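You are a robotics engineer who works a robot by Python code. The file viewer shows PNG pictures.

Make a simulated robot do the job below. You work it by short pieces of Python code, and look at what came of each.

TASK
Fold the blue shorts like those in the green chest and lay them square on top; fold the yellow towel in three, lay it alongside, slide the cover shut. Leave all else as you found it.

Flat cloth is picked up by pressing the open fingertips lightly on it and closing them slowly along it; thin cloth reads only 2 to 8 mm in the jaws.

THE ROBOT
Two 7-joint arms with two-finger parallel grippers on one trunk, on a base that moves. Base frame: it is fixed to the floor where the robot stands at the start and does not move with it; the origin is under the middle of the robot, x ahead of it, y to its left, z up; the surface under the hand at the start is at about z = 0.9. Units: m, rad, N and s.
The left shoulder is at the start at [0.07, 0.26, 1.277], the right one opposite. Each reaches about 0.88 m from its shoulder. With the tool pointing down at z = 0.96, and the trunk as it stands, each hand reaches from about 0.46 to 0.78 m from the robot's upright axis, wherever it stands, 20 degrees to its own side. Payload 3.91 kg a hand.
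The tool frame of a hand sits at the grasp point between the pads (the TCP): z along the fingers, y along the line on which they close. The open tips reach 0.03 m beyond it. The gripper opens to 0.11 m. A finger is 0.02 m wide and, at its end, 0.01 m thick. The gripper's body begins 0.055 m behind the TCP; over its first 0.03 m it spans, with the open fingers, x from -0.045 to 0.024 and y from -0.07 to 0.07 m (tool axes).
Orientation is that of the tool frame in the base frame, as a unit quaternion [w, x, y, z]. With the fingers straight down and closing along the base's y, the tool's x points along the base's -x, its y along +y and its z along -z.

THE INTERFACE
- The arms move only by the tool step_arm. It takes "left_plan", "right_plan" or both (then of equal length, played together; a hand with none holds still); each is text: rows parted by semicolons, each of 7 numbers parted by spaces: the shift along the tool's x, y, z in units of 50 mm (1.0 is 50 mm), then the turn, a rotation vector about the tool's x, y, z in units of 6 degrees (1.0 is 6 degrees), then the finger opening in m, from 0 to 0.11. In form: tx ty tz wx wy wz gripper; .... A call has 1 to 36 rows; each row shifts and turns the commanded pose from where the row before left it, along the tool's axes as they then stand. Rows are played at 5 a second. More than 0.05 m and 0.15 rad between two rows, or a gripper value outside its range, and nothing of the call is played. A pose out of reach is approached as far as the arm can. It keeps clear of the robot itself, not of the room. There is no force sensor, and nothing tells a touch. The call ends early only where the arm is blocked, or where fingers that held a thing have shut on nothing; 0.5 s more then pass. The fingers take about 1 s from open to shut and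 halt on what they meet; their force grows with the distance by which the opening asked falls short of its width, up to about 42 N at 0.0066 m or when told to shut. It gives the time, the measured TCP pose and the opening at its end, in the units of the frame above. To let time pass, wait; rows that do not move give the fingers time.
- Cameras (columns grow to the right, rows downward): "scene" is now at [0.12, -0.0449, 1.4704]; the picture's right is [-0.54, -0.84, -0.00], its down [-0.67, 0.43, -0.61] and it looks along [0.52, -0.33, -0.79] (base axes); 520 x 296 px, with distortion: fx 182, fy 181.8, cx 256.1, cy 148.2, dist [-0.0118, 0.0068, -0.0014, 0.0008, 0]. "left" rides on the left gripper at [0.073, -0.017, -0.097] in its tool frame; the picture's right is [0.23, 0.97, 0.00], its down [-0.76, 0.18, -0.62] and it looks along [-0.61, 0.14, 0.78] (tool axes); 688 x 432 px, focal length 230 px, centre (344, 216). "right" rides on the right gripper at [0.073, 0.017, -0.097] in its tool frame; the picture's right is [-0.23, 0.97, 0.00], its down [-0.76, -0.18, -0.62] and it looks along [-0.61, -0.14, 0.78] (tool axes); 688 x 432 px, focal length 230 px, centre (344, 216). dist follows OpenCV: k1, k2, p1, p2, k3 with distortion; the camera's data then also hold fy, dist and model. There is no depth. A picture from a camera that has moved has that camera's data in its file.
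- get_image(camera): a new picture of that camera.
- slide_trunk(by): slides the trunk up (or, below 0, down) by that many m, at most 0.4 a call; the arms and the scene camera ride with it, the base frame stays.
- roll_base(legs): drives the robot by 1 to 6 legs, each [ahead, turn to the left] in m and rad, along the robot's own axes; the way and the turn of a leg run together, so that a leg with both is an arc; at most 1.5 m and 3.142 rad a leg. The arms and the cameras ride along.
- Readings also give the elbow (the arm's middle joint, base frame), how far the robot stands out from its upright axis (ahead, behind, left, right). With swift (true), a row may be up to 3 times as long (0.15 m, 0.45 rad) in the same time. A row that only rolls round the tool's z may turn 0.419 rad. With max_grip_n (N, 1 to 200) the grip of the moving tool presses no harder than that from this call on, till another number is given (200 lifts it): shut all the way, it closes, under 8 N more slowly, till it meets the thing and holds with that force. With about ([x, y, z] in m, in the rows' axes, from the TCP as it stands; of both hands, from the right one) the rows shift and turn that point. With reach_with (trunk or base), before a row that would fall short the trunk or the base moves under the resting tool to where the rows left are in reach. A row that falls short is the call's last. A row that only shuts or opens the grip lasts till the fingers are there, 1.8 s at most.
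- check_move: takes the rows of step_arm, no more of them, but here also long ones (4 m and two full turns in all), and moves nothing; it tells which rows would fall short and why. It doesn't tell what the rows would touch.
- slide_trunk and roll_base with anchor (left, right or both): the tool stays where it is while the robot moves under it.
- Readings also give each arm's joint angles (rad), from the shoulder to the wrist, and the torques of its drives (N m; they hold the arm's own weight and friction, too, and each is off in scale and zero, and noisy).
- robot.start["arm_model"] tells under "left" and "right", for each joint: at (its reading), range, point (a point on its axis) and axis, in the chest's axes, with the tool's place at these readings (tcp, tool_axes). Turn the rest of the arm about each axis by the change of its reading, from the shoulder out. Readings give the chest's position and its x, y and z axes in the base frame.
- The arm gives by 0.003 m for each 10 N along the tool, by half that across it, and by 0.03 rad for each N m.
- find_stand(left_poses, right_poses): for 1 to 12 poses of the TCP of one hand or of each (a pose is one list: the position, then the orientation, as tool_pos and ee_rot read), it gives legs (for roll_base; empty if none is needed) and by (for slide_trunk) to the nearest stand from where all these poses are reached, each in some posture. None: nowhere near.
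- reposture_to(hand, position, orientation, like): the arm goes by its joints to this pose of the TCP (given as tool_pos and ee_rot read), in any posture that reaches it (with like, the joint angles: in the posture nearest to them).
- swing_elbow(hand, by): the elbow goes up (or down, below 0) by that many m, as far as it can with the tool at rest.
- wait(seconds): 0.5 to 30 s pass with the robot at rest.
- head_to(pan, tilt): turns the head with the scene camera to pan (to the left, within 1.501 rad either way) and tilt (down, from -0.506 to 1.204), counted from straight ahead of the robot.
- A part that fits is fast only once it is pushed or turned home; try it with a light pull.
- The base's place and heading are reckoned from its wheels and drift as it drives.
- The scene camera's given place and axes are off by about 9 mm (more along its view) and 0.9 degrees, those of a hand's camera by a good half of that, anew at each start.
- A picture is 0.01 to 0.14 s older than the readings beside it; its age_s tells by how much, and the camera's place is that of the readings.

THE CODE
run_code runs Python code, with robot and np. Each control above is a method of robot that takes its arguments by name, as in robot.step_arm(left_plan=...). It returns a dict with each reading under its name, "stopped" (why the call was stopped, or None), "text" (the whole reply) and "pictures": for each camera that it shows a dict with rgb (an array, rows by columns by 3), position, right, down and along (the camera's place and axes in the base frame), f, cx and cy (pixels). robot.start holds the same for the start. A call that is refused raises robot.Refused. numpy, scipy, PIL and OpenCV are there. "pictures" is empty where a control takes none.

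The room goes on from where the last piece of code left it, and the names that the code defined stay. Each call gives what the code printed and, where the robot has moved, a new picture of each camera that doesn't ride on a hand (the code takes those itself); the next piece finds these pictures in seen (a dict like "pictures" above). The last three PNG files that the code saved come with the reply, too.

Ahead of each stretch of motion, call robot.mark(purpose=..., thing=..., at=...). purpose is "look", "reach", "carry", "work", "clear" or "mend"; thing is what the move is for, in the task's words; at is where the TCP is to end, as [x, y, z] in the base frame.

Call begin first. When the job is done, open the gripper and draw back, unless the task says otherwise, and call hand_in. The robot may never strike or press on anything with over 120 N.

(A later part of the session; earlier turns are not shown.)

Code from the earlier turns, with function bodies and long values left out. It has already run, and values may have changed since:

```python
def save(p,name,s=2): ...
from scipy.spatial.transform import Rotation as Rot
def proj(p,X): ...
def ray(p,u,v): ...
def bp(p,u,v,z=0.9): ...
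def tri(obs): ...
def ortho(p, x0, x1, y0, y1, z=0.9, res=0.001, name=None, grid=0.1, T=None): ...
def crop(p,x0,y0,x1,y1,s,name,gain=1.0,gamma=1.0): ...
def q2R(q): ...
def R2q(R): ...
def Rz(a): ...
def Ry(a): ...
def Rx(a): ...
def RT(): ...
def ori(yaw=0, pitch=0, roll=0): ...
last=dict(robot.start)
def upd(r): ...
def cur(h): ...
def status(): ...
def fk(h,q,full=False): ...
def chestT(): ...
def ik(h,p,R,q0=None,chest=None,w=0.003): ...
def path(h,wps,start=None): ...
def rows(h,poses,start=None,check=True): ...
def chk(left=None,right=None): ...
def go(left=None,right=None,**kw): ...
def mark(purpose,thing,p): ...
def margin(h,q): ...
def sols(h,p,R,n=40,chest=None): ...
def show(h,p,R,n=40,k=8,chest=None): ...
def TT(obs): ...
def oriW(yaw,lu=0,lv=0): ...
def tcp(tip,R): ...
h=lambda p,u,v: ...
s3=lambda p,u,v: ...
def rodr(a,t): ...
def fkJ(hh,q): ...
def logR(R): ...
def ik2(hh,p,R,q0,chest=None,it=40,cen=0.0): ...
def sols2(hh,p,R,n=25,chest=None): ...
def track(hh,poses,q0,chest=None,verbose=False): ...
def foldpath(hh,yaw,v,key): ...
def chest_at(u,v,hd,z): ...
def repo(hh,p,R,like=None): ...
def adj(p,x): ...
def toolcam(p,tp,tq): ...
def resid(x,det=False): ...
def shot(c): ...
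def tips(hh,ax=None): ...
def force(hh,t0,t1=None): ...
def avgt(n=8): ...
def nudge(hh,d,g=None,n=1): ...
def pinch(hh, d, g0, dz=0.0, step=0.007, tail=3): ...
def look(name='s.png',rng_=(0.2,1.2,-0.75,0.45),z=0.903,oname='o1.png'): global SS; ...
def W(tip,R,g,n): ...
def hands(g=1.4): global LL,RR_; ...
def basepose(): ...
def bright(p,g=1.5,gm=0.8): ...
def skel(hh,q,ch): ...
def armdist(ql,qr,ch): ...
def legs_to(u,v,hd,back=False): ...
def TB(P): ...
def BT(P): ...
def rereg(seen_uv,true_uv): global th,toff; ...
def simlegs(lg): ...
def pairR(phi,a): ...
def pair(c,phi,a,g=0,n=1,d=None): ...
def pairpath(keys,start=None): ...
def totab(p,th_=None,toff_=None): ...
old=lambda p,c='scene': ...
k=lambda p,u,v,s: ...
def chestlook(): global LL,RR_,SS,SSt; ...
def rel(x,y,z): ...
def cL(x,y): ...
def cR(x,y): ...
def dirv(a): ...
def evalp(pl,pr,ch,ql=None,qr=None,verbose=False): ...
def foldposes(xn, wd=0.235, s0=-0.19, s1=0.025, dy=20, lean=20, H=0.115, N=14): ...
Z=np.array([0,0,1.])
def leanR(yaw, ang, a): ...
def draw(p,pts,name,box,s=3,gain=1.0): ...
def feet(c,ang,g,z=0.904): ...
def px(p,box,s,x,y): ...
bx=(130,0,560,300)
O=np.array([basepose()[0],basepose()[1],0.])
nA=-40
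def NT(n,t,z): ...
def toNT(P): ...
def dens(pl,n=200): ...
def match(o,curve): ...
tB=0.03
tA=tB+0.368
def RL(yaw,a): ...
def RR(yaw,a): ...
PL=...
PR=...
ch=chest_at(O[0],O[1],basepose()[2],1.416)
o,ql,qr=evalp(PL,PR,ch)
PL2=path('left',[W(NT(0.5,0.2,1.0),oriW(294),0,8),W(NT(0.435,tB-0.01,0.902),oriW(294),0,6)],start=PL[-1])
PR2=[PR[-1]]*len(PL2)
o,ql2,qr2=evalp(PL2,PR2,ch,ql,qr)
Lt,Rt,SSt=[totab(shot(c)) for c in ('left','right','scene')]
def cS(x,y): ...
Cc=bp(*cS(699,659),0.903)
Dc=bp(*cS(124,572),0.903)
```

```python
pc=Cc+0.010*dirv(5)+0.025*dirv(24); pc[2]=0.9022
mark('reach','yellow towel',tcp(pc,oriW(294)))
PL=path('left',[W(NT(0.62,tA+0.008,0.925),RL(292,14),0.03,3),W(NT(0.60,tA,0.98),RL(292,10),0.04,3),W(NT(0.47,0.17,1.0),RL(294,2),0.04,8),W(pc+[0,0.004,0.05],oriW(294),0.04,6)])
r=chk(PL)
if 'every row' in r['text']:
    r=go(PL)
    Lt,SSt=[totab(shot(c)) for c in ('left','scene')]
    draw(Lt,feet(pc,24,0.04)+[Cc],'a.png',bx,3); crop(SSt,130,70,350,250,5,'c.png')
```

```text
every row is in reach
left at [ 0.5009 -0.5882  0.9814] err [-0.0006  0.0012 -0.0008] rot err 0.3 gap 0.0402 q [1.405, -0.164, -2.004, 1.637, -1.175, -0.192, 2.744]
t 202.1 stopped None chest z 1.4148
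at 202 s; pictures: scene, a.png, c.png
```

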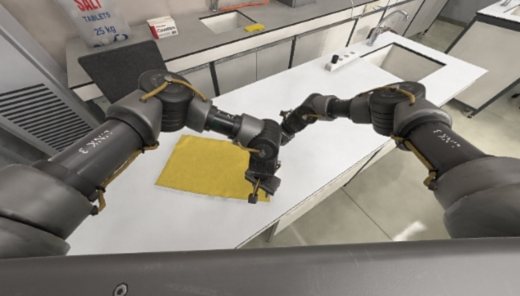

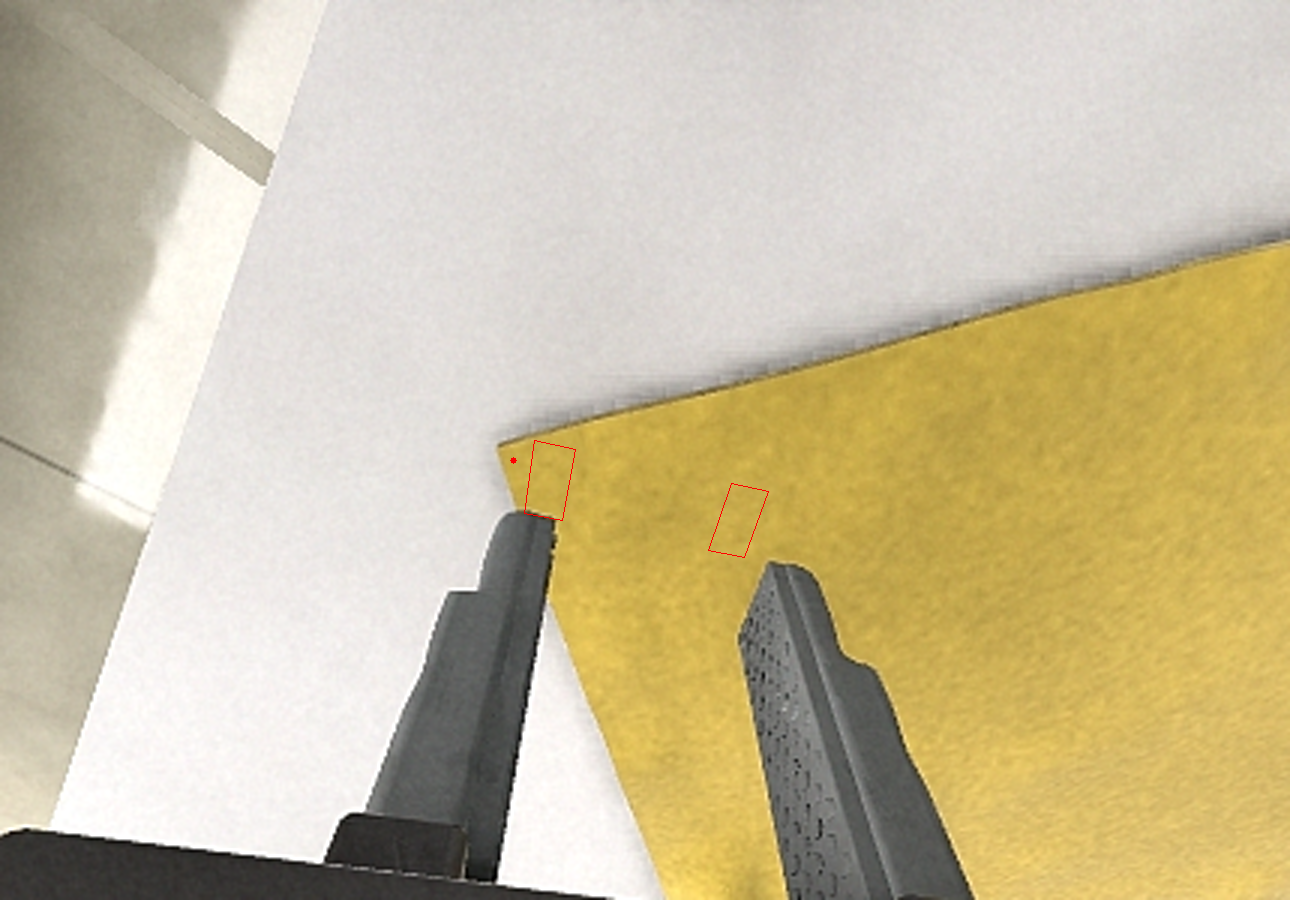

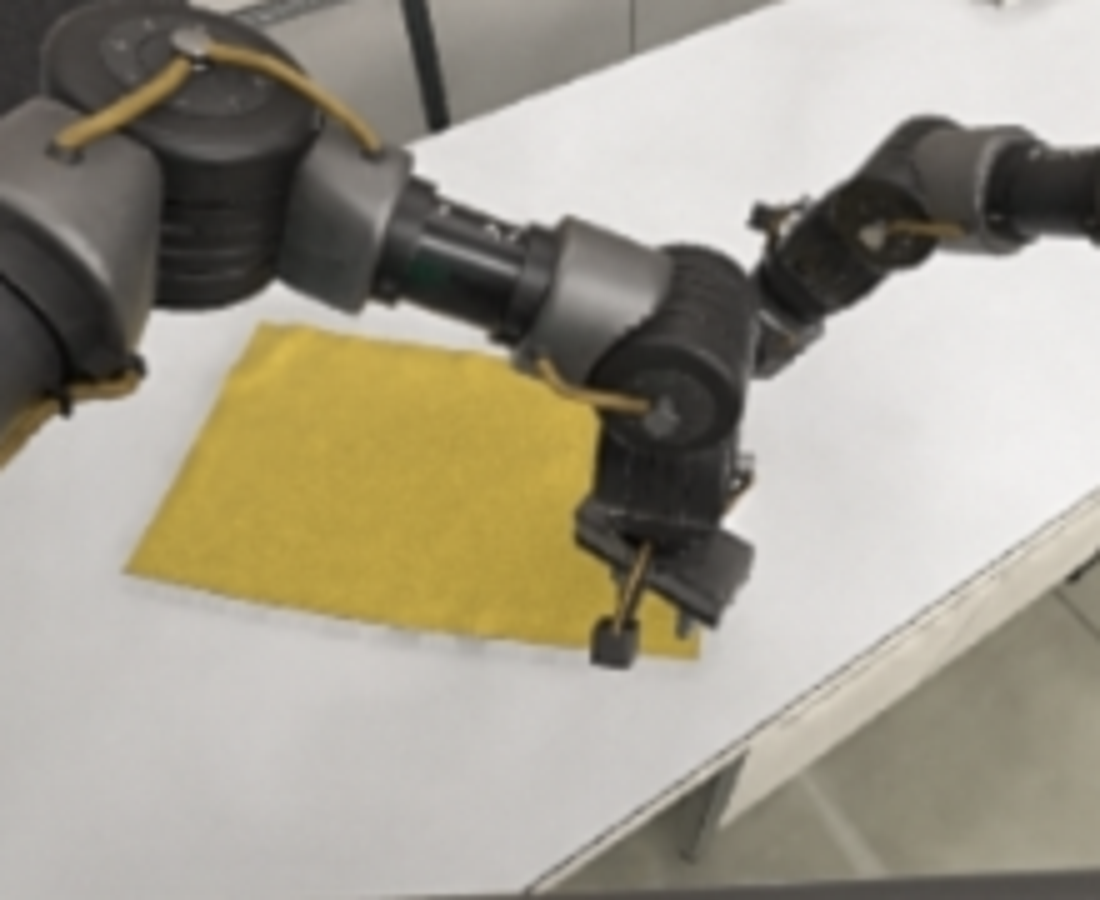

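```python
C2=bp(*px(Lt,bx,3,498,444),0.904); print(C2,toNT(C2))
pc=C2+0.011*dirv(5)+0.025*dirv(24); pc[2]=0.9022
hd=basepose()[2]; ex,ey=dirv(hd),dirv(hd+90)
def HF(x,y,z): return O+x*ex+y*ey+z*Z
def toHF(P): P=np.array(P)-O; return np.array([P@ex,P@ey,P[2]])
def two(c,ang,d,dyaw,lean,g,n,side=(0,0),flip=False):
    # c: centre of the two tips; ang: direction (table frame) the towel's long axis points; left hand at +90 of it
    e=dirv(ang+90)*d/2
    RLf=Rot.from_rotvec(np.cross(-Z,-dirv(ang+90))*np.radians(side[0])).as_matrix()@leanR(ang+270-dyaw,ang,lean)
    RRt=Rot.from_rotvec(np.cross(-Z,dirv(ang+90))*np.radians(side[1])).as_matrix()@leanR(ang+90+dyaw,ang,lean)
    return W(np.array(c)+e,RLf,g,n),W(np.array(c)-e,RRt,g,n)
def twopath(keys,start=(None,None)):
    return path('left',[k[0] for k in keys],start=start[0]),path('right',[k[1] for k in keys],start=start[1])
sL=(tcp(pc+0.018*dirv(24),oriW(294)),oriW(294),0); sR=(cur('right')[0],cur('right')[1],0)
k1=two(NT(0.505,0.07,1.0),35,0.21,26,8,0,6); k1=(k1[0],(k1[1][0],leanR(151,35,22),0,6))
liftkeys=[k1,two(NT(0.54,0.14,1.16),5,0.213,26,15,0,6),two(NT(0.63,0.16,1.31),-22,0.215,26,22,0,6),two(HF(0.745,0,1.355),hd,0.215,26,30,0,5)]
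PLl,PRl=twopath(liftkeys,(sL,sR))
x0=0.69
laykeys=[two(HF(0.70,0,1.29),hd,0.215,26,26,0,3),two(HF(0.50,0,1.13),hd,0.215,20,10,0,8),two(HF(x0-0.305,0,1.01),hd,0.215,8,-8,0,6),two(HF(x0-0.265,0,0.965),hd,0.215,-8,-20,0,4),two(HF(x0-0.22,0,0.92),hd,0.215,-20,-30,0,4)]
PLd,PRd=twopath(laykeys,(PLl[-1],PRl[-1]))
for zc in (1.416,1.38):
    ch=chest_at(O[0],O[1],hd,zc)
    o,ql,qr=evalp(PLl,PRl,ch); print('lift',o,ql.round(2),qr.round(2))
    o,ql,qr=evalp(PLd,PRd,ch,ql,qr); print('lay',o,ql.round(2),qr.round(2))
    f2=[two(HF(x0-0.025,0,0.902),hd,0.235,-26,0,0,10),two(HF(x0-0.15,0,1.02),hd,0.22,0,12,0,8),two(HF(x0-0.26,0,0.93),hd,0.22,20,25,0,8)]
    a,b=twopath(f2,(PLd[-1],PRd[-1])); o,ql,qr=evalp(a,b,ch,ql,qr); print('fold2',o,ql.round(2),qr.round(2))
```

```text
[ 0.46357135 -0.6025429   0.904     ] [ 0.3671197  -0.00895888  0.904     ]
lift {'eL': 0.0, 'eR': 0.0, 'mL': 0.248, 'mR': 0.323, 'd': 0.192} [ 2.15  0.02 -2.19  1.05 -1.04  0.34  0.65] [ 2.14  0.03 -2.16  1.04 -1.07  0.32  0.62]
lay {'eL': 0.0, 'eR': 0.0, 'mL': 0.248, 'mR': 0.247, 'd': 0.159} [ 1.37 -0.08 -2.32  0.88 -1.14  0.73  1.34] [ 1.37 -0.08 -2.32  0.88 -1.14  0.73  1.34]
fold2 {'eL': 0.032, 'eR': 0.032, 'mL': 0.04, 'mR': 0.04, 'd': 0.149} [ 1.39  0.09 -2.24  1.99 -1.15 -0.85  1.58] [ 1.39  0.09 -2.24  1.99 -1.15 -0.85  1.58]
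lift {'eL': 0.0, 'eR': 0.0, 'mL': 0.255, 'mR': 0.327, 'd': 0.183} [ 2.2  -0.01 -2.22  0.97 -1.06  0.44  0.61] [ 2.19 -0.01 -2.2   0.96 -1.09  0.42  0.59]
lay {'eL': 0.0, 'eR': 0.0, 'mL': 0.278, 'mR': 0.277, 'd': 0.166} [ 1.46 -0.03 -2.29  1.03 -1.13  0.72  1.42] [ 1.46 -0.03 -2.29  1.03 -1.13  0.72  1.42]
fold2 {'eL': 0.022, 'eR': 0.022, 'mL': 0.04, 'mR': 0.04, 'd': 0.151} [ 1.5   0.05 -2.27  2.08 -1.18 -0.79  1.72] [ 1.5   0.05 -2.27  2.09 -1.18 -0.79  1.72]
at 202 s; pictures: none, as the robot has not moved
```

```python
for zc in (1.416,1.36):
  for x0 in (0.645,0.66):
    ch=chest_at(O[0],O[1],hd,zc)
    o,ql,qr=evalp(PLl,PRl,ch)
    laykeys=[two(HF(x0+0.01,0,1.29),hd,0.215,26,26,0,3),two(HF(x0-0.19,0,1.13),hd,0.215,20,10,0,8),two(HF(x0-0.305,0,1.01),hd,0.215,8,-8,0,6),two(HF(x0-0.265,0,0.965),hd,0.215,-8,-20,0,4),two(HF(x0-0.22,0,0.92),hd,0.215,-20,-30,0,4)]
    PLd,PRd=twopath(laykeys,(PLl[-1],PRl[-1]))
    o,ql,qr=evalp(PLd,PRd,ch,ql,qr); print(zc,x0,'lay',o,ql.round(2))
    f2=[two(HF(x0-0.025,0,0.902),hd,0.235,-26,0,0,10)]
    a,b=twopath(f2,(PLd[-1],PRd[-1])); o,ql,qr=evalp(a,b,ch,ql,qr); print('   pinch2',o,ql.round(2))
    f2=[two(HF(x0-0.15,0,1.02),hd,0.22,0,12,0,8),two(HF(x0-0.26,0,0.93),hd,0.22,20,25,0,8)]
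    a,b=twopath(f2,(a[-1],b[-1])); o,ql,qr=evalp(a,b,ch,ql,qr); print('   fold2',o,ql.round(2))
```

```text
1.416 0.645 lay {'eL': 0.0, 'eR': 0.0, 'mL': 0.313, 'mR': 0.313, 'd': 0.184} [ 1.39  0.04 -2.21  1.19 -1.1   0.54  1.52]
   pinch2 {'eL': 0.0, 'eR': 0.0, 'mL': 0.351, 'mR': 0.351, 'd': 0.187} [ 1.33 -0.05 -2.17  0.68 -1.    0.27  1.34]
   fold2 {'eL': 0.0, 'eR': 0.0, 'mL': 0.198, 'mR': 0.198, 'd': 0.144} [ 1.38 -0.04 -2.35  2.09 -1.27 -0.9   1.9 ]
1.416 0.66 lay {'eL': 0.0, 'eR': 0.0, 'mL': 0.331, 'mR': 0.331, 'd': 0.177} [ 1.38  0.01 -2.23  1.1  -1.12  0.59  1.46]
   pinch2 {'eL': 0.0, 'eR': 0.0, 'mL': 0.272, 'mR': 0.272, 'd': 0.18} [ 1.31 -0.13 -2.27  0.49 -0.98  0.41  1.3 ]
   fold2 {'eL': 0.0, 'eR': 0.0, 'mL': 0.238, 'mR': 0.238, 'd': 0.156} [ 1.38  0.01 -2.31  2.06 -1.23 -0.88  1.78]
1.36 0.645 lay {'eL': 0.0, 'eR': 0.0, 'mL': 0.24, 'mR': 0.239, 'd': 0.191} [ 1.52  0.08 -2.2   1.37 -1.08  0.58  1.63]
   pinch2 {'eL': 0.0, 'eR': 0.0, 'mL': 0.362, 'mR': 0.361, 'd': 0.193} [ 1.47  0.02 -2.16  0.92 -1.03  0.26  1.46]
   fold2 {'eL': 0.0, 'eR': 0.0, 'mL': 0.191, 'mR': 0.191, 'd': 0.135} [ 1.57 -0.13 -2.37  2.26 -1.28 -0.79  2.1 ]
1.36 0.66 lay {'eL': 0.0, 'eR': 0.0, 'mL': 0.289, 'mR': 0.289, 'd': 0.184} [ 1.52  0.06 -2.22  1.29 -1.1   0.62  1.57]
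   pinch2 {'eL': 0.0, 'eR': 0.0, 'mL': 0.342, 'mR': 0.342, 'd': 0.187} [ 1.45 -0.03 -2.19  0.78 -1.03  0.33  1.4 ]
   fold2 {'eL': 0.0, 'eR': 0.0, 'mL': 0.223, 'mR': 0.223, 'd': 0.145} [ 1.57 -0.07 -2.34  2.22 -1.24 -0.78  1.98]
at 202 s; pictures: none, as the robot has not moved
```

```python
mark('reach','yellow towel',tcp(pc,oriW(294)))
tl0=last['left_joint torques']
PL=path('left',[W(pc+[0,0,0.014],oriW(294),0.04,3),W(pc,oriW(294),0.04,3)])
r=go(PL); print(force('left',tl0))
mark('work','yellow towel',HF(0.70,0,1.38))
PL=pinch('left',dirv(24),0.040,dz=-0.0005,step=0.0066,tail=2)
r=go(PL)
print(r['left_finger_gap'])
if 0.002<r['left_finger_gap']<0.01:
    liftkeys=[k1,two(NT(0.54,0.14,1.16),5,0.213,26,15,0,6),two(NT(0.62,0.16,1.31),-22,0.215,26,22,0,6),two(HF(0.715,0,1.355),hd,0.215,26,28,0,6)]
    PLl,PRl=twopath(liftkeys)
    r=chk(PLl,PRl)
    if 'every row' in r['text']:
        r=go(PLl,PRl)
Lt,Rt,SSt=[totab(shot(c)) for c in ('left','right','scene')]
save(Lt,'a.png',2); save(Rt,'b.png',2); crop(SSt,130,20,390,230,4,'c.png')
```

```text
left at [ 0.4976 -0.5913  0.9339] err [0.0003 0.0001 0.0017] rot err 0.2 gap 0.0402 q [1.271, -0.173, -2.011, 1.491, -1.162, -0.267, 2.62]
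t 203.7 stopped None chest z 1.417
[1.7 1.9 4.3]
left at [ 0.5119 -0.5847  0.9338] err [-0.0021 -0.0006  0.0004] rot err 0.3 gap 0.0066 q [1.278, -0.14, -2.011, 1.501, -1.157, -0.264, 2.594]
t 205.0 stopped None chest z 1.4169
0.0066
every row is in reach
left at [ 0.8514 -0.6175  1.3786] err [ 0.0037  0.0025 -0.0029] rot err 0.4 gap 0.0039 q [2.161, 0.089, -2.093, 1.185, -1.129, 0.283, 0.684]
right at [ 0.7418 -0.8054  1.381 ] err [ 0.0024  0.0002 -0.0005] rot err 0.4 gap 0.0036 q [2.115, 0.091, -1.977, 1.14, -1.232, 0.213, 0.62]
t 210.4 stopped None chest z 1.4165
at 213 s; pictures: scene, a.png, b.png, c.png
```

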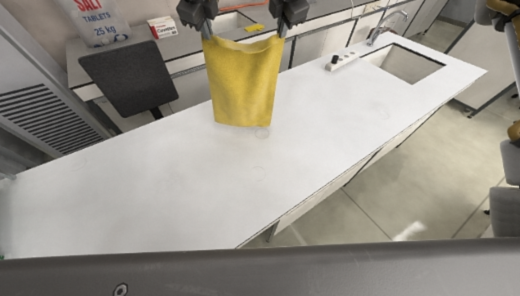

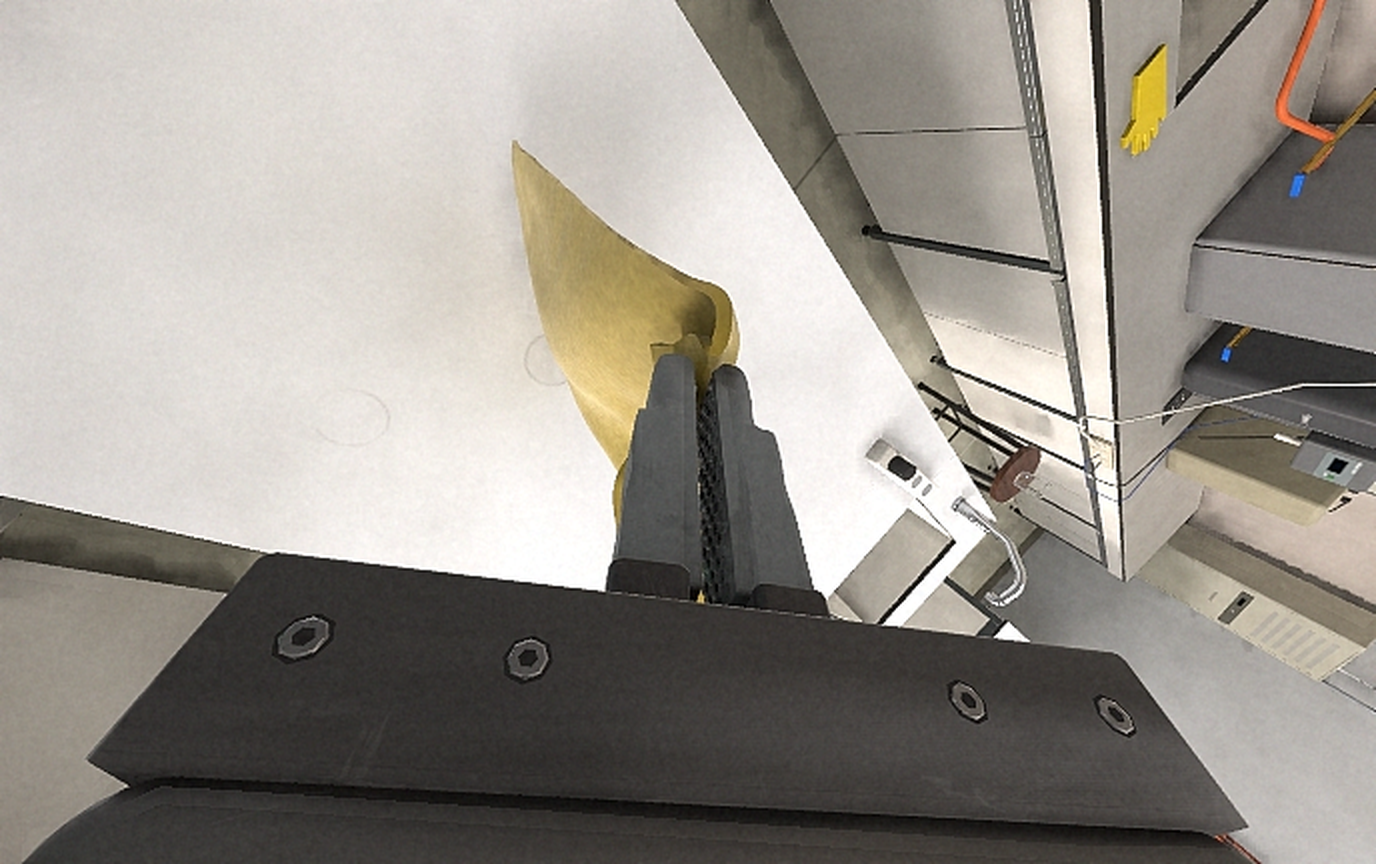

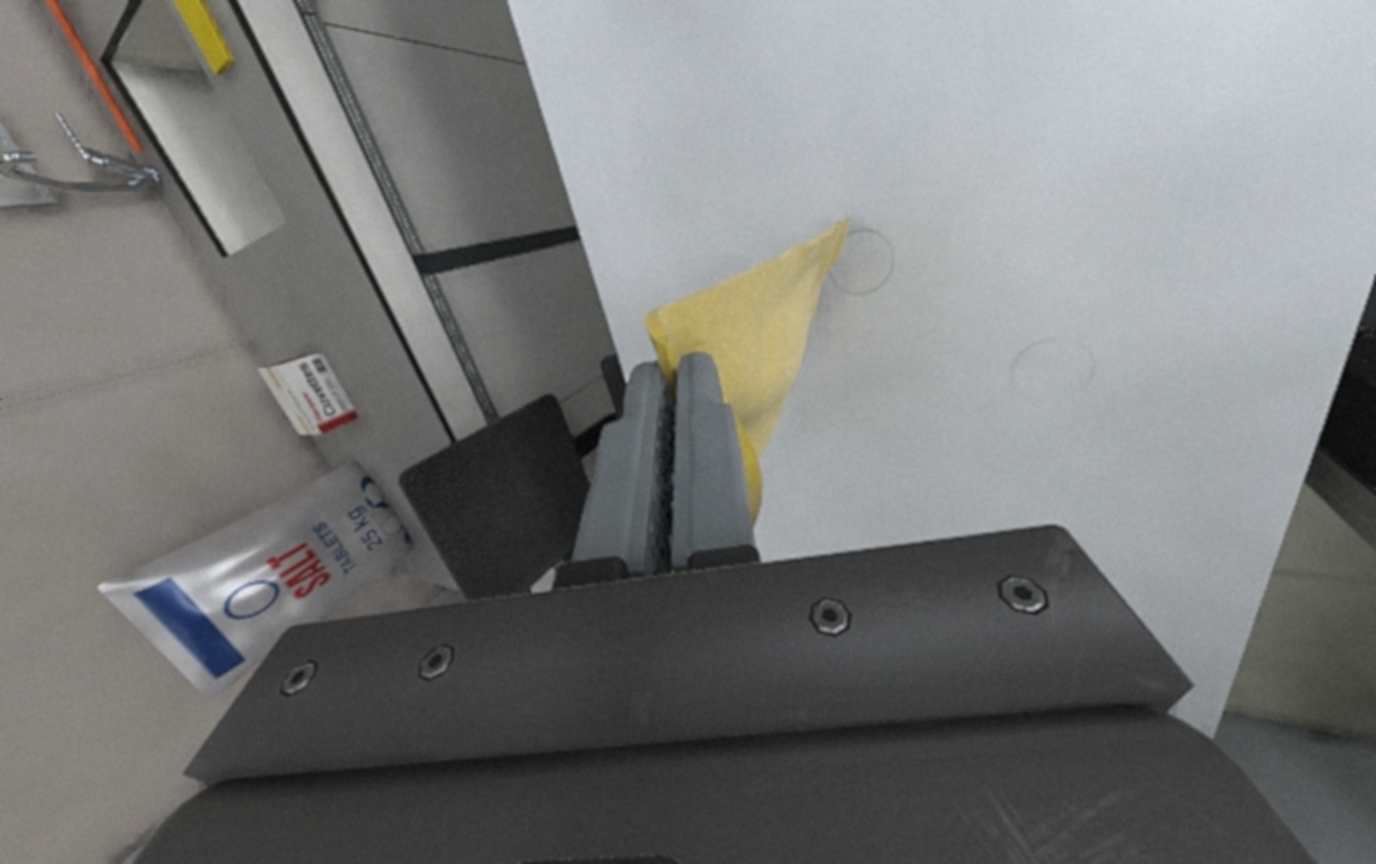

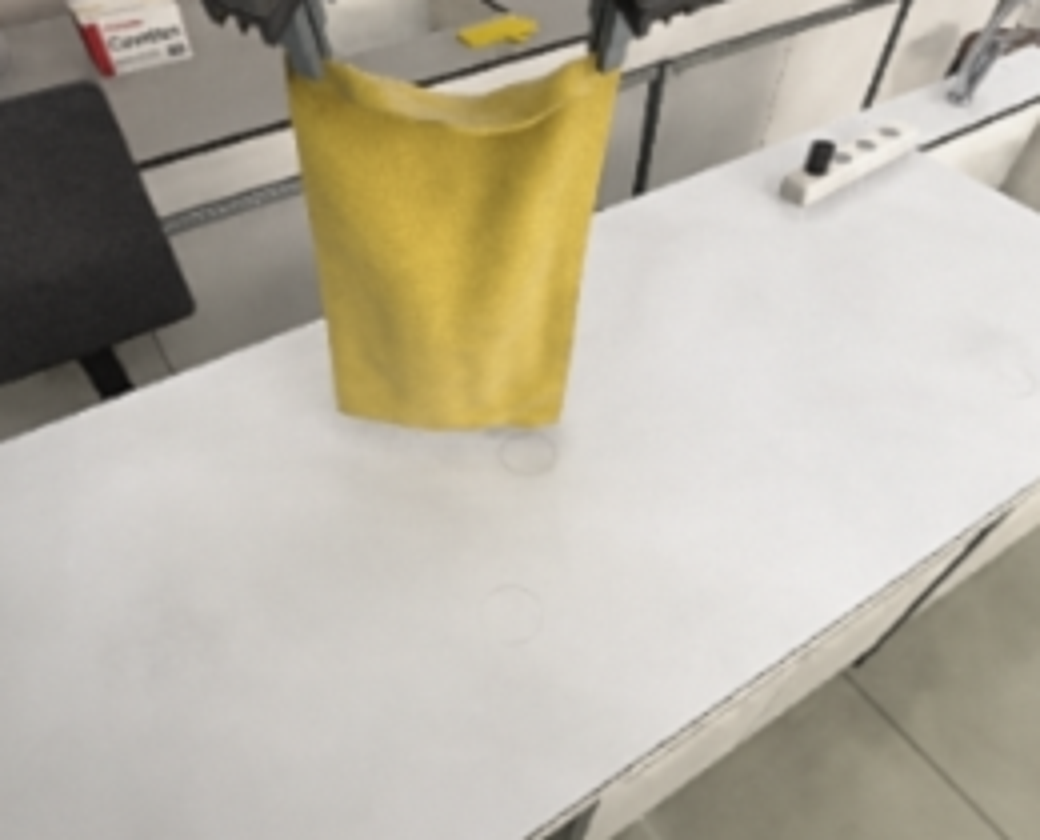

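```python
def cS(x,y): return (SSt,130+(x-1.5)/4,20+(y-1.5)/4)
for a,b in [(h(Lt,515,141),cS(338,410)),(h(Rt,848,218),cS(560,423))]:
    X,res=tri([a,b]); print(toHF(X).round(4),res)
for hh in ('left','right'):
    p,R=cur(hh); print(hh,toHF(p+0.03*R[:,2]).round(4))
crop(SSt,190,20,300,75,10,'c.png')
```

```text
[0.7598 0.169  0.9442] [array([0.2, 0.2]), array([-0.1,  0. ])]
[ 0.7472 -0.104   0.9214] [array([ 0.4, -0.5]), array([-0.2, -0.1])]
left [0.7168 0.1116 1.3521]
right [ 0.717  -0.1063  1.3545]
at 213 s; pictures: c.png
```

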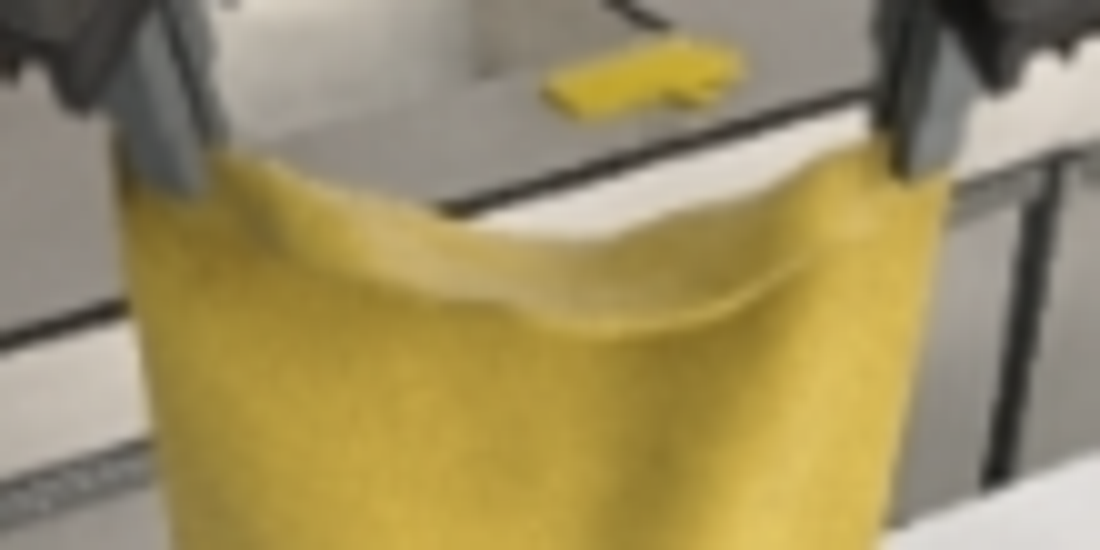

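```python
def ymask(p):
    im=p['rgb'].astype(float); return (im[...,0]>90)&(im[...,0]-im[...,2]>45)&(im[...,1]-im[...,2]>35)
for i in range(6):
    s=totab(shot('scene')); m=ymask(s)[100:140,195:300]; ys,xs=np.nonzero(m); print(round(xs.mean()+195,1),ys.max()+100,end=' | ')
Dh=0.229
laykeys=[two(HF(0.655,0,1.305),hd,Dh,24,24,0,4),two(HF(0.52,0,1.245),hd,Dh,20,10,0,5),two(HF(0.40,0,1.15),hd,Dh,14,-8,0,6),two(HF(0.365,0,1.07),hd,Dh,8,-14,0,4),two(HF(0.36,0,1.015),hd,Dh,2,-16,0,3)]
PLd,PRd=twopath(laykeys)
ch=chest_at(O[0],O[1],hd,1.416); print(evalp(PLd,PRd,ch)); r=chk(PLd,PRd)
```

```text
243.3 127 | 243.3 127 | 243.3 127 | 243.4 127 | 243.3 127 | 243.3 127 | ({'eL': 0.0, 'eR': 0.0, 'mL': 0.347, 'mR': 0.275, 'd': 0.203}, array([ 1.63928097,  0.21402533, -2.13709699,  1.97813061, -0.99621079,  0.13064725,  1.66922436]), array([ 1.63932036,  0.21511153, -2.1371381 ,  1.97836126, -0.99640953,  0.13058451,  1.66812617]))
every row is in reach
at 214 s; pictures: scene
```

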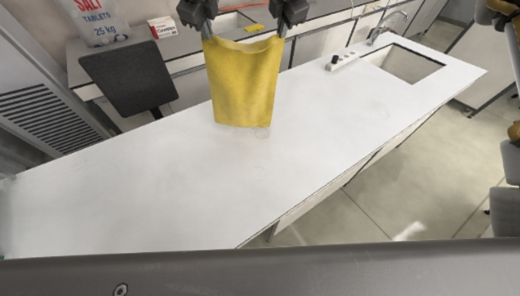

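```python
Lt,Rt,SSt=[totab(shot(c)) for c in ('left','right','scene')]
crop(Lt,220,40,400,220,5,'a.png'); crop(Rt,300,70,480,250,5,'b.png'); crop(SSt,195,20,300,140,8,'c.png')
```

```text
at 214 s; pictures: a.png, b.png, c.png
```

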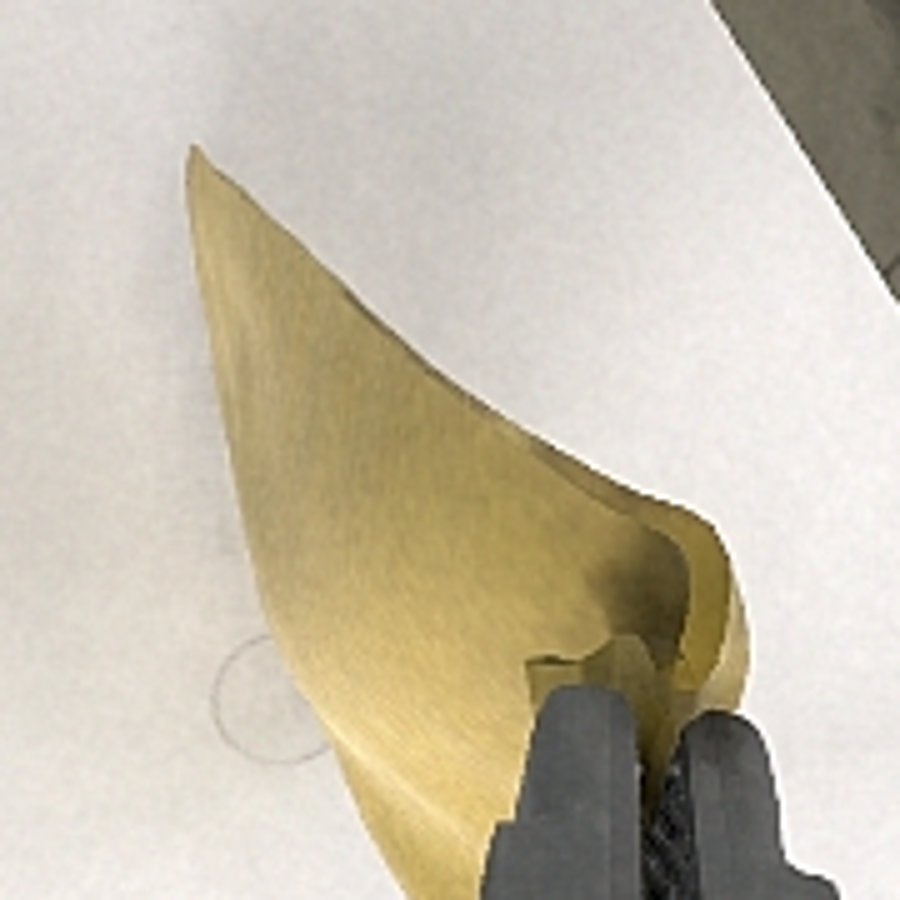

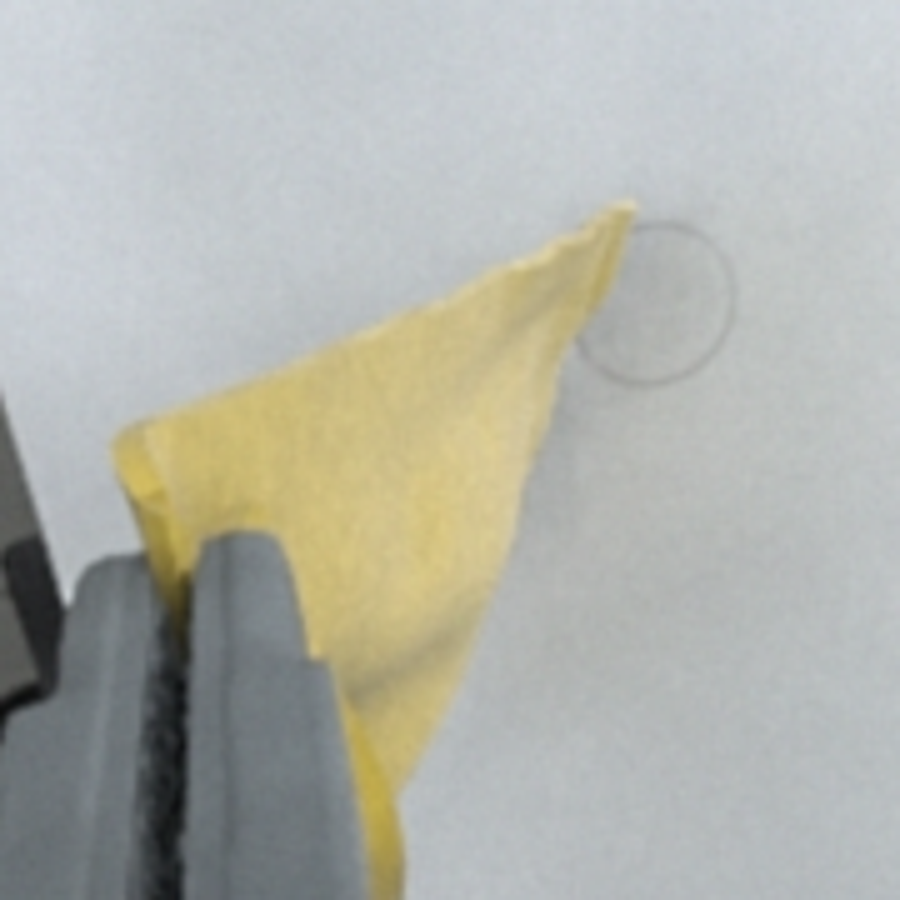

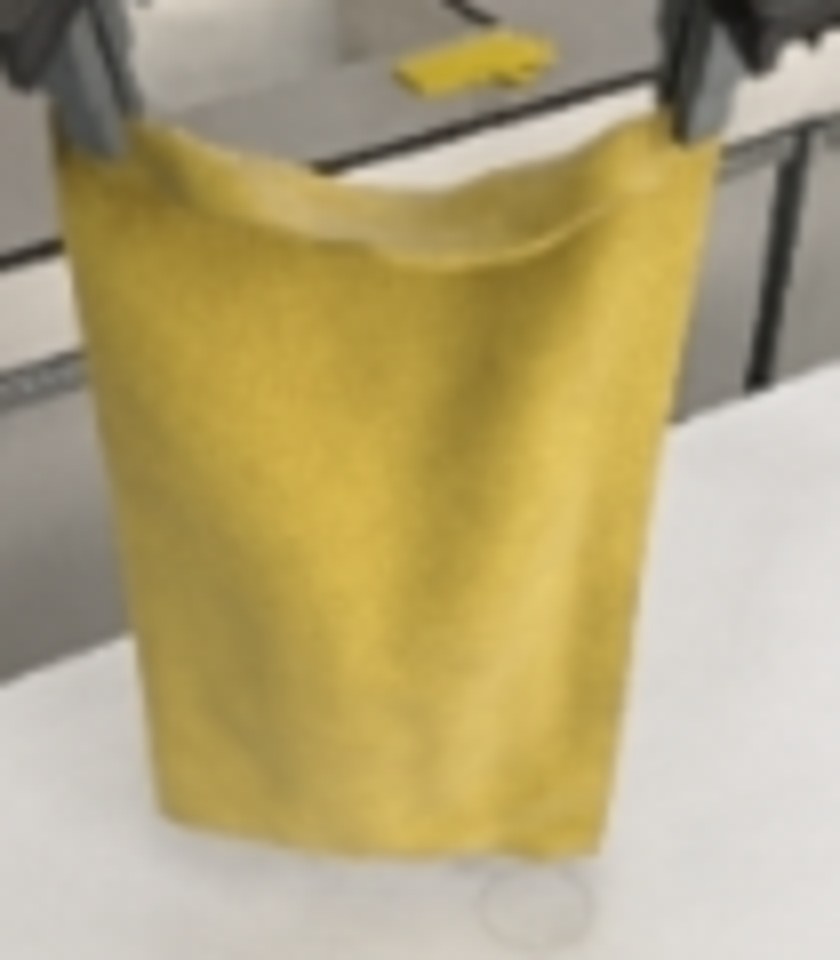

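```python
for a,b in [(px(Lt,(220,40),5,194,145),px(SSt,(195,20),8,160,815)),(px(Rt,(300,70),5,636,203),px(SSt,(195,20),8,600,853))]:
    X,res=tri([a,b]); print(toHF(X).round(4),res)
def skew(k,cang,dl=0.019):
    # cang: direction in which the cloth leaves the hands, 0 down, +90 away from the robot
    c=np.sin(np.radians(cang))*ex-np.cos(np.radians(cang))*Z
    return ((k[0][0]+c*dl/2,)+k[0][1:],(k[1][0]-c*dl/2,)+k[1][1:])
Dh=0.226
laykeys=[skew(two(HF(0.695,0,1.345),hd,Dh,25,26,0,3),0),skew(two(HF(0.645,0,1.305),hd,Dh,24,22,0,3),8),skew(two(HF(0.52,0,1.245),hd,Dh,20,10,0,5),12),skew(two(HF(0.40,0,1.15),hd,Dh,14,-8,0,6),18),skew(two(HF(0.365,0,1.07),hd,Dh,8,-14,0,4),12),skew(two(HF(0.36,0,1.02),hd,Dh,2,-16,0,3),0)]
PLd,PRd=twopath(laykeys)
r=chk(PLd,PRd)
if 'every row' in r['text']:
    mark('work','yellow towel',HF(0.37,0,1.05))
    r=go(PLd,PRd)
Lt,Rt,SSt=[totab(shot(c)) for c in ('left','right','scene')]
save(Lt,'a.png',2); save(Rt,'b.png',2); crop(SSt,170,90,330,230,6,'c.png')
```

```text
[0.7634 0.1694 0.9441] [array([1.1, 1.4]), array([-0.5,  0.2])]
[ 0.7401 -0.1031  0.923 ] [array([ 0.3, -0.4]), array([-0.2, -0.1])]
every row is in reach
left at [ 0.5636 -0.4485  1.0386] err [ 0.0005 -0.0009 -0.0007] rot err 0.5 gap 0.0039 q [1.573, 0.239, -2.054, 1.972, -1.087, 0.091, 1.648]
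right at [ 0.4484 -0.6416  1.0599] err [-0.0009  0.0012  0.0016] rot err 0.6 gap 0.0033 q [1.6, 0.257, -2.009, 2.014, -1.117, 0.12, 1.684]
t 218.8 stopped None chest z 1.4165
at 219 s; pictures: scene, a.png, b.png, c.png
```

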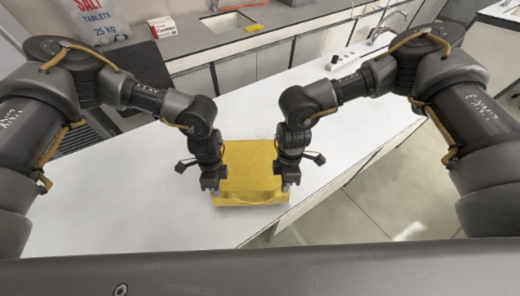

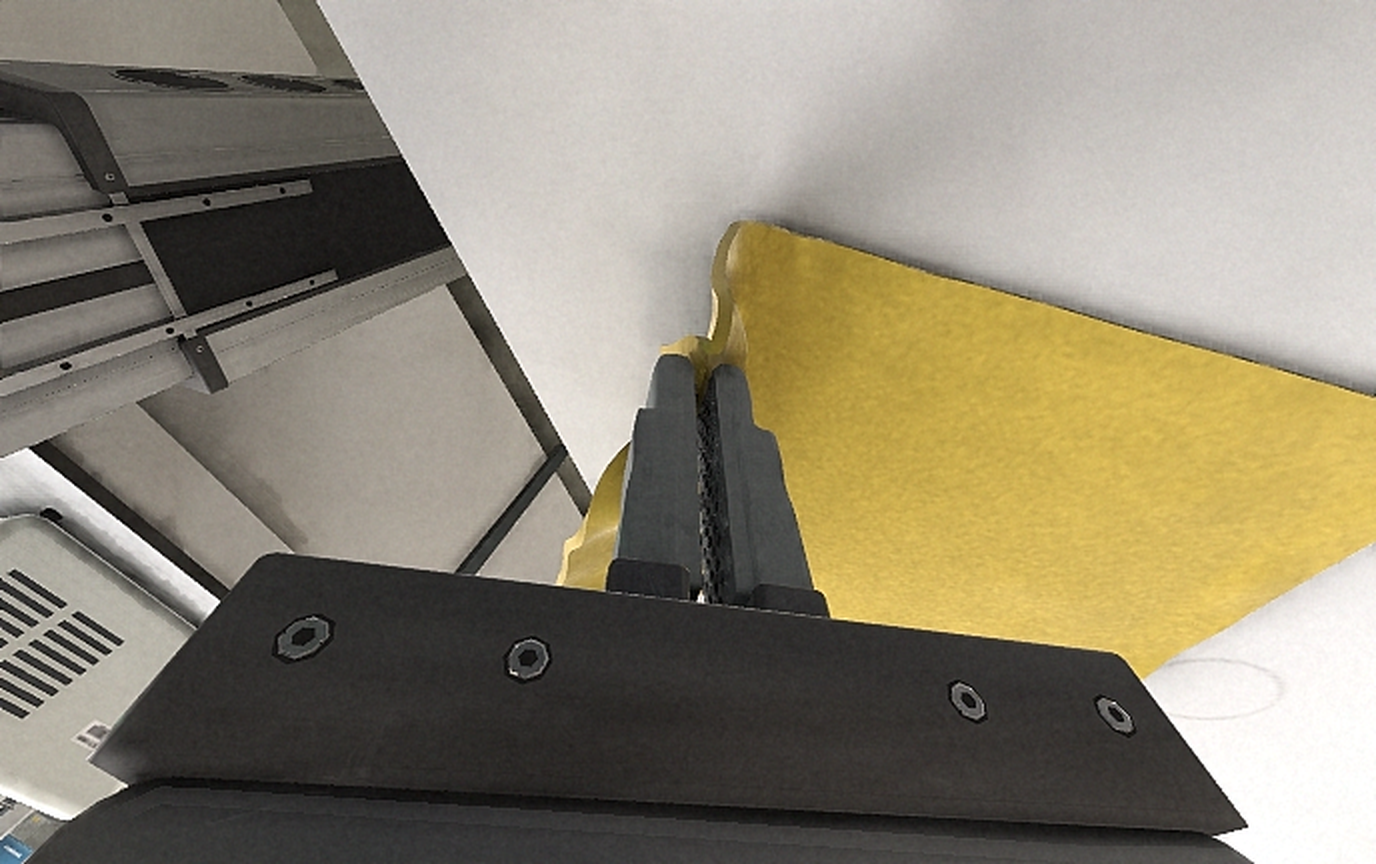

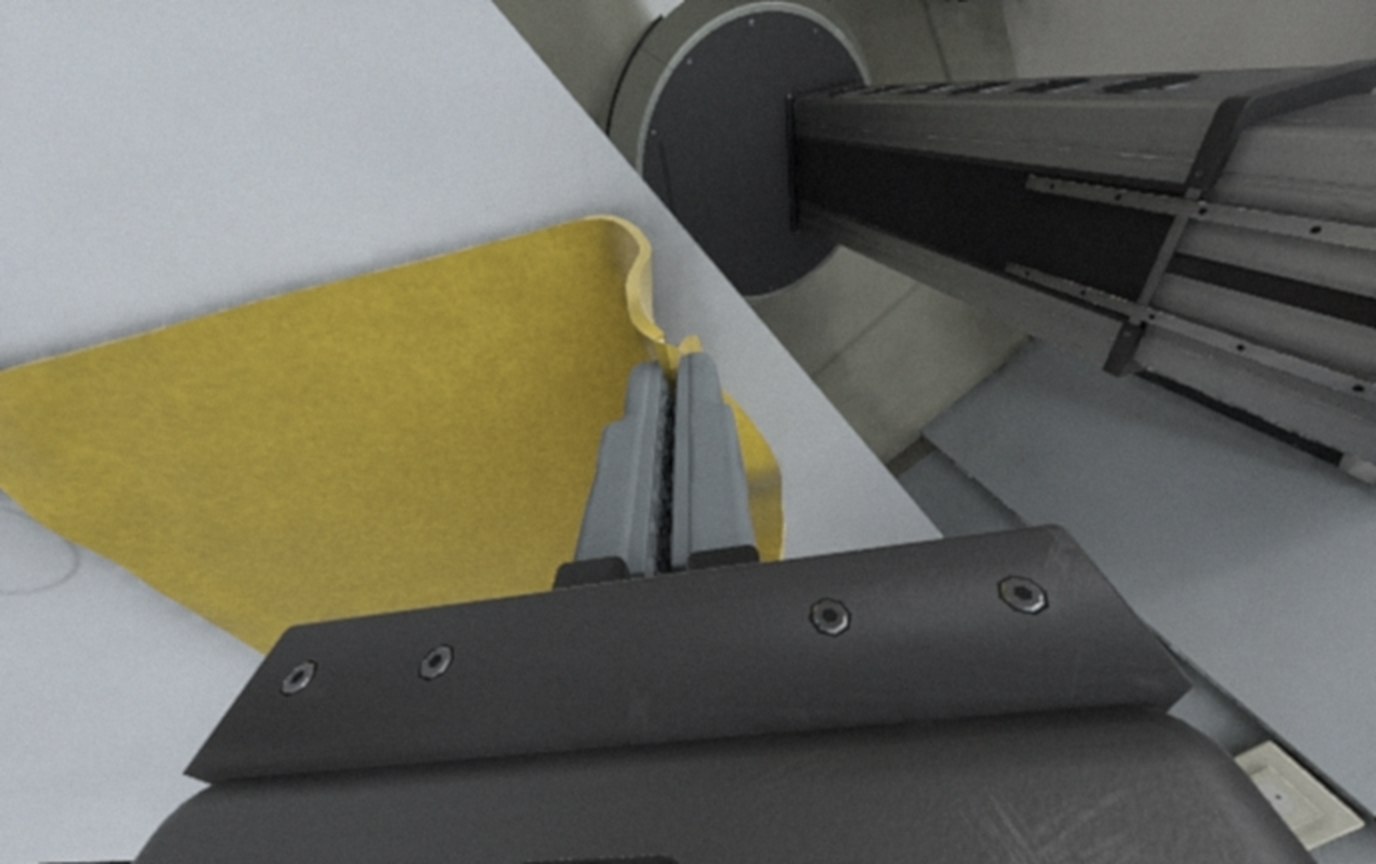

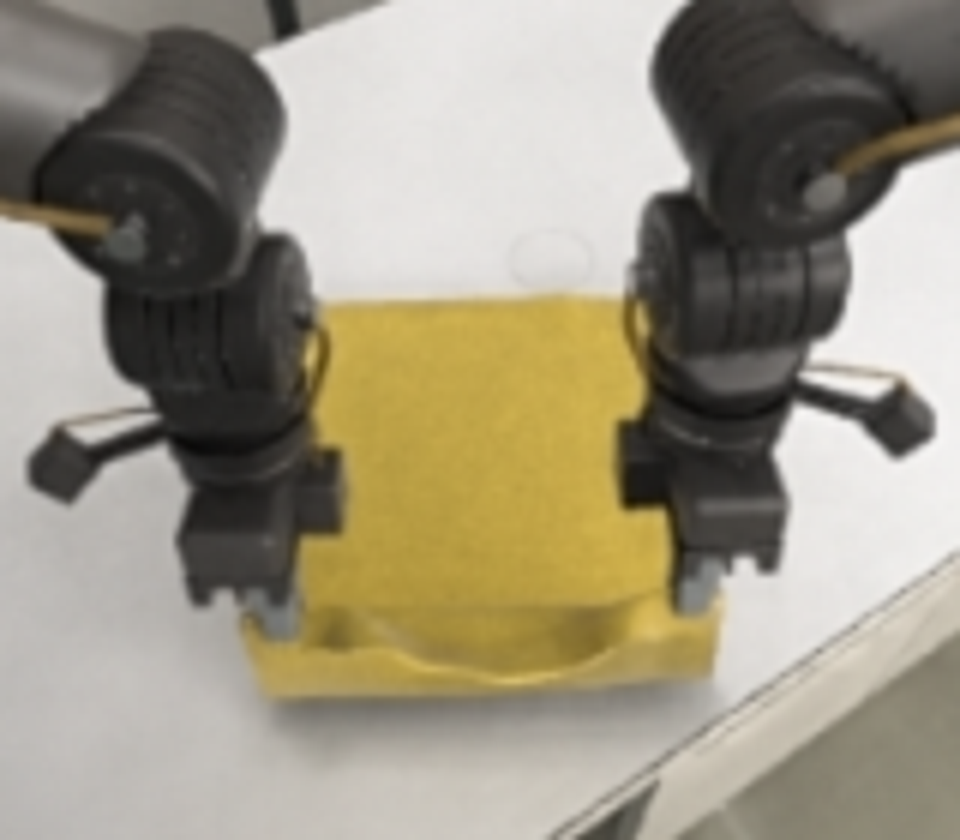

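```python
def cS(x,y): return px(SSt,(170,90),6,x,y)
for q in [(330,302),(420,300),(500,298),(570,295),(620,298)]: print('S far',toHF(bp(*cS(*q),0.904)).round(4))
for q in [(800,233),(950,278),(1150,334),(1370,395)]: print('L side',toHF(bp(*h(Lt,*q),0.904)).round(4))
for q in [(1372,545),(1260,608),(1145,676)]: print('L far',toHF(bp(*h(Lt,*q),0.904)).round(4))
for q in [(560,224),(400,264),(200,316),(5,370)]: print('R side',toHF(bp(*h(Rt,*q),0.904)).round(4))
for q in [(3,494),(120,567),(265,652)]: print('R far',toHF(bp(*h(Rt,*q),0.904)).round(4))
for hh in ('left','right'):
    p,R=cur(hh); print(hh,toHF(p+0.03*R[:,2]).round(4))
print('fold',toHF(bp(*cS(272,696),0.915)).round(3),toHF(bp(*cS(710,678),0.915)).round(3))
```

```text
S far [0.678  0.1186 0.904 ]
S far [0.6767 0.0461 0.904 ]
S far [ 0.6758 -0.0184  0.904 ]
S far [ 0.6762 -0.0751  0.904 ]
S far [ 0.6712 -0.1152  0.904 ]
L side [0.3751 0.1395 0.904 ]
L side [0.4417 0.1381 0.904 ]
L side [0.5236 0.1378 0.904 ]
L side [0.606  0.1378 0.904 ]
L far [0.6681 0.0765 0.904 ]
L far [0.668  0.0223 0.904 ]
L far [ 0.67   -0.0573  0.904 ]
R side [ 0.3786 -0.1409  0.904 ]
R side [ 0.4539 -0.1424  0.904 ]
R side [ 0.5404 -0.1433  0.904 ]
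R side [ 0.6187 -0.143   0.904 ]
R far [ 0.6708 -0.0915  0.904 ]
R far [ 0.6708 -0.0322  0.904 ]
R far [0.6672 0.0705 0.904 ]
left [0.361  0.1125 1.0097]
right [ 0.3586 -0.1121  1.0311]
fold [0.356 0.137 0.915] [ 0.354 -0.139  0.915]
at 219 s; pictures: none, as the robot has not moved
```

```python
yc=-0.002; xr=0.447
keys=[skew(two(HF(0.40,yc,0.998),hd,0.228,-4,-22,0,3),-35),skew(two(HF(0.43,yc,0.962),hd,0.228,-10,-30,0,3),-65),skew(two(HF(xr,yc,0.921),hd,0.228,-14,-35,0,4),-88)]
PLf,PRf=twopath(keys)
r=chk(PLf,PRf)
if 'every row' in r['text']:
    mark('work','yellow towel',HF(xr+0.017,0,0.946))
    r=go(PLf,PRf)
    Lt,Rt,SSt=[totab(shot(c)) for c in ('left','right','scene')]
    save(Lt,'a.png',2); save(Rt,'b.png',2); crop(SSt,170,90,330,230,6,'c.png')
```

```text
every row is in reach
left at [ 0.6371 -0.4913  0.9451] err [-0.0003  0.0007 -0.0001] rot err 0.2 gap 0.0042 q [1.368, -0.037, -2.307, 0.993, -1.141, 0.74, 1.285]
right at [ 0.538  -0.6987  0.9455] err [-0.0009 -0.0001 -0.0004] rot err 0.4 gap 0.0033 q [1.347, -0.101, -2.374, 0.822, -1.194, 0.841, 1.168]
t 221.8 stopped None chest z 1.4163
at 222 s; pictures: scene, a.png, b.png, c.png
```

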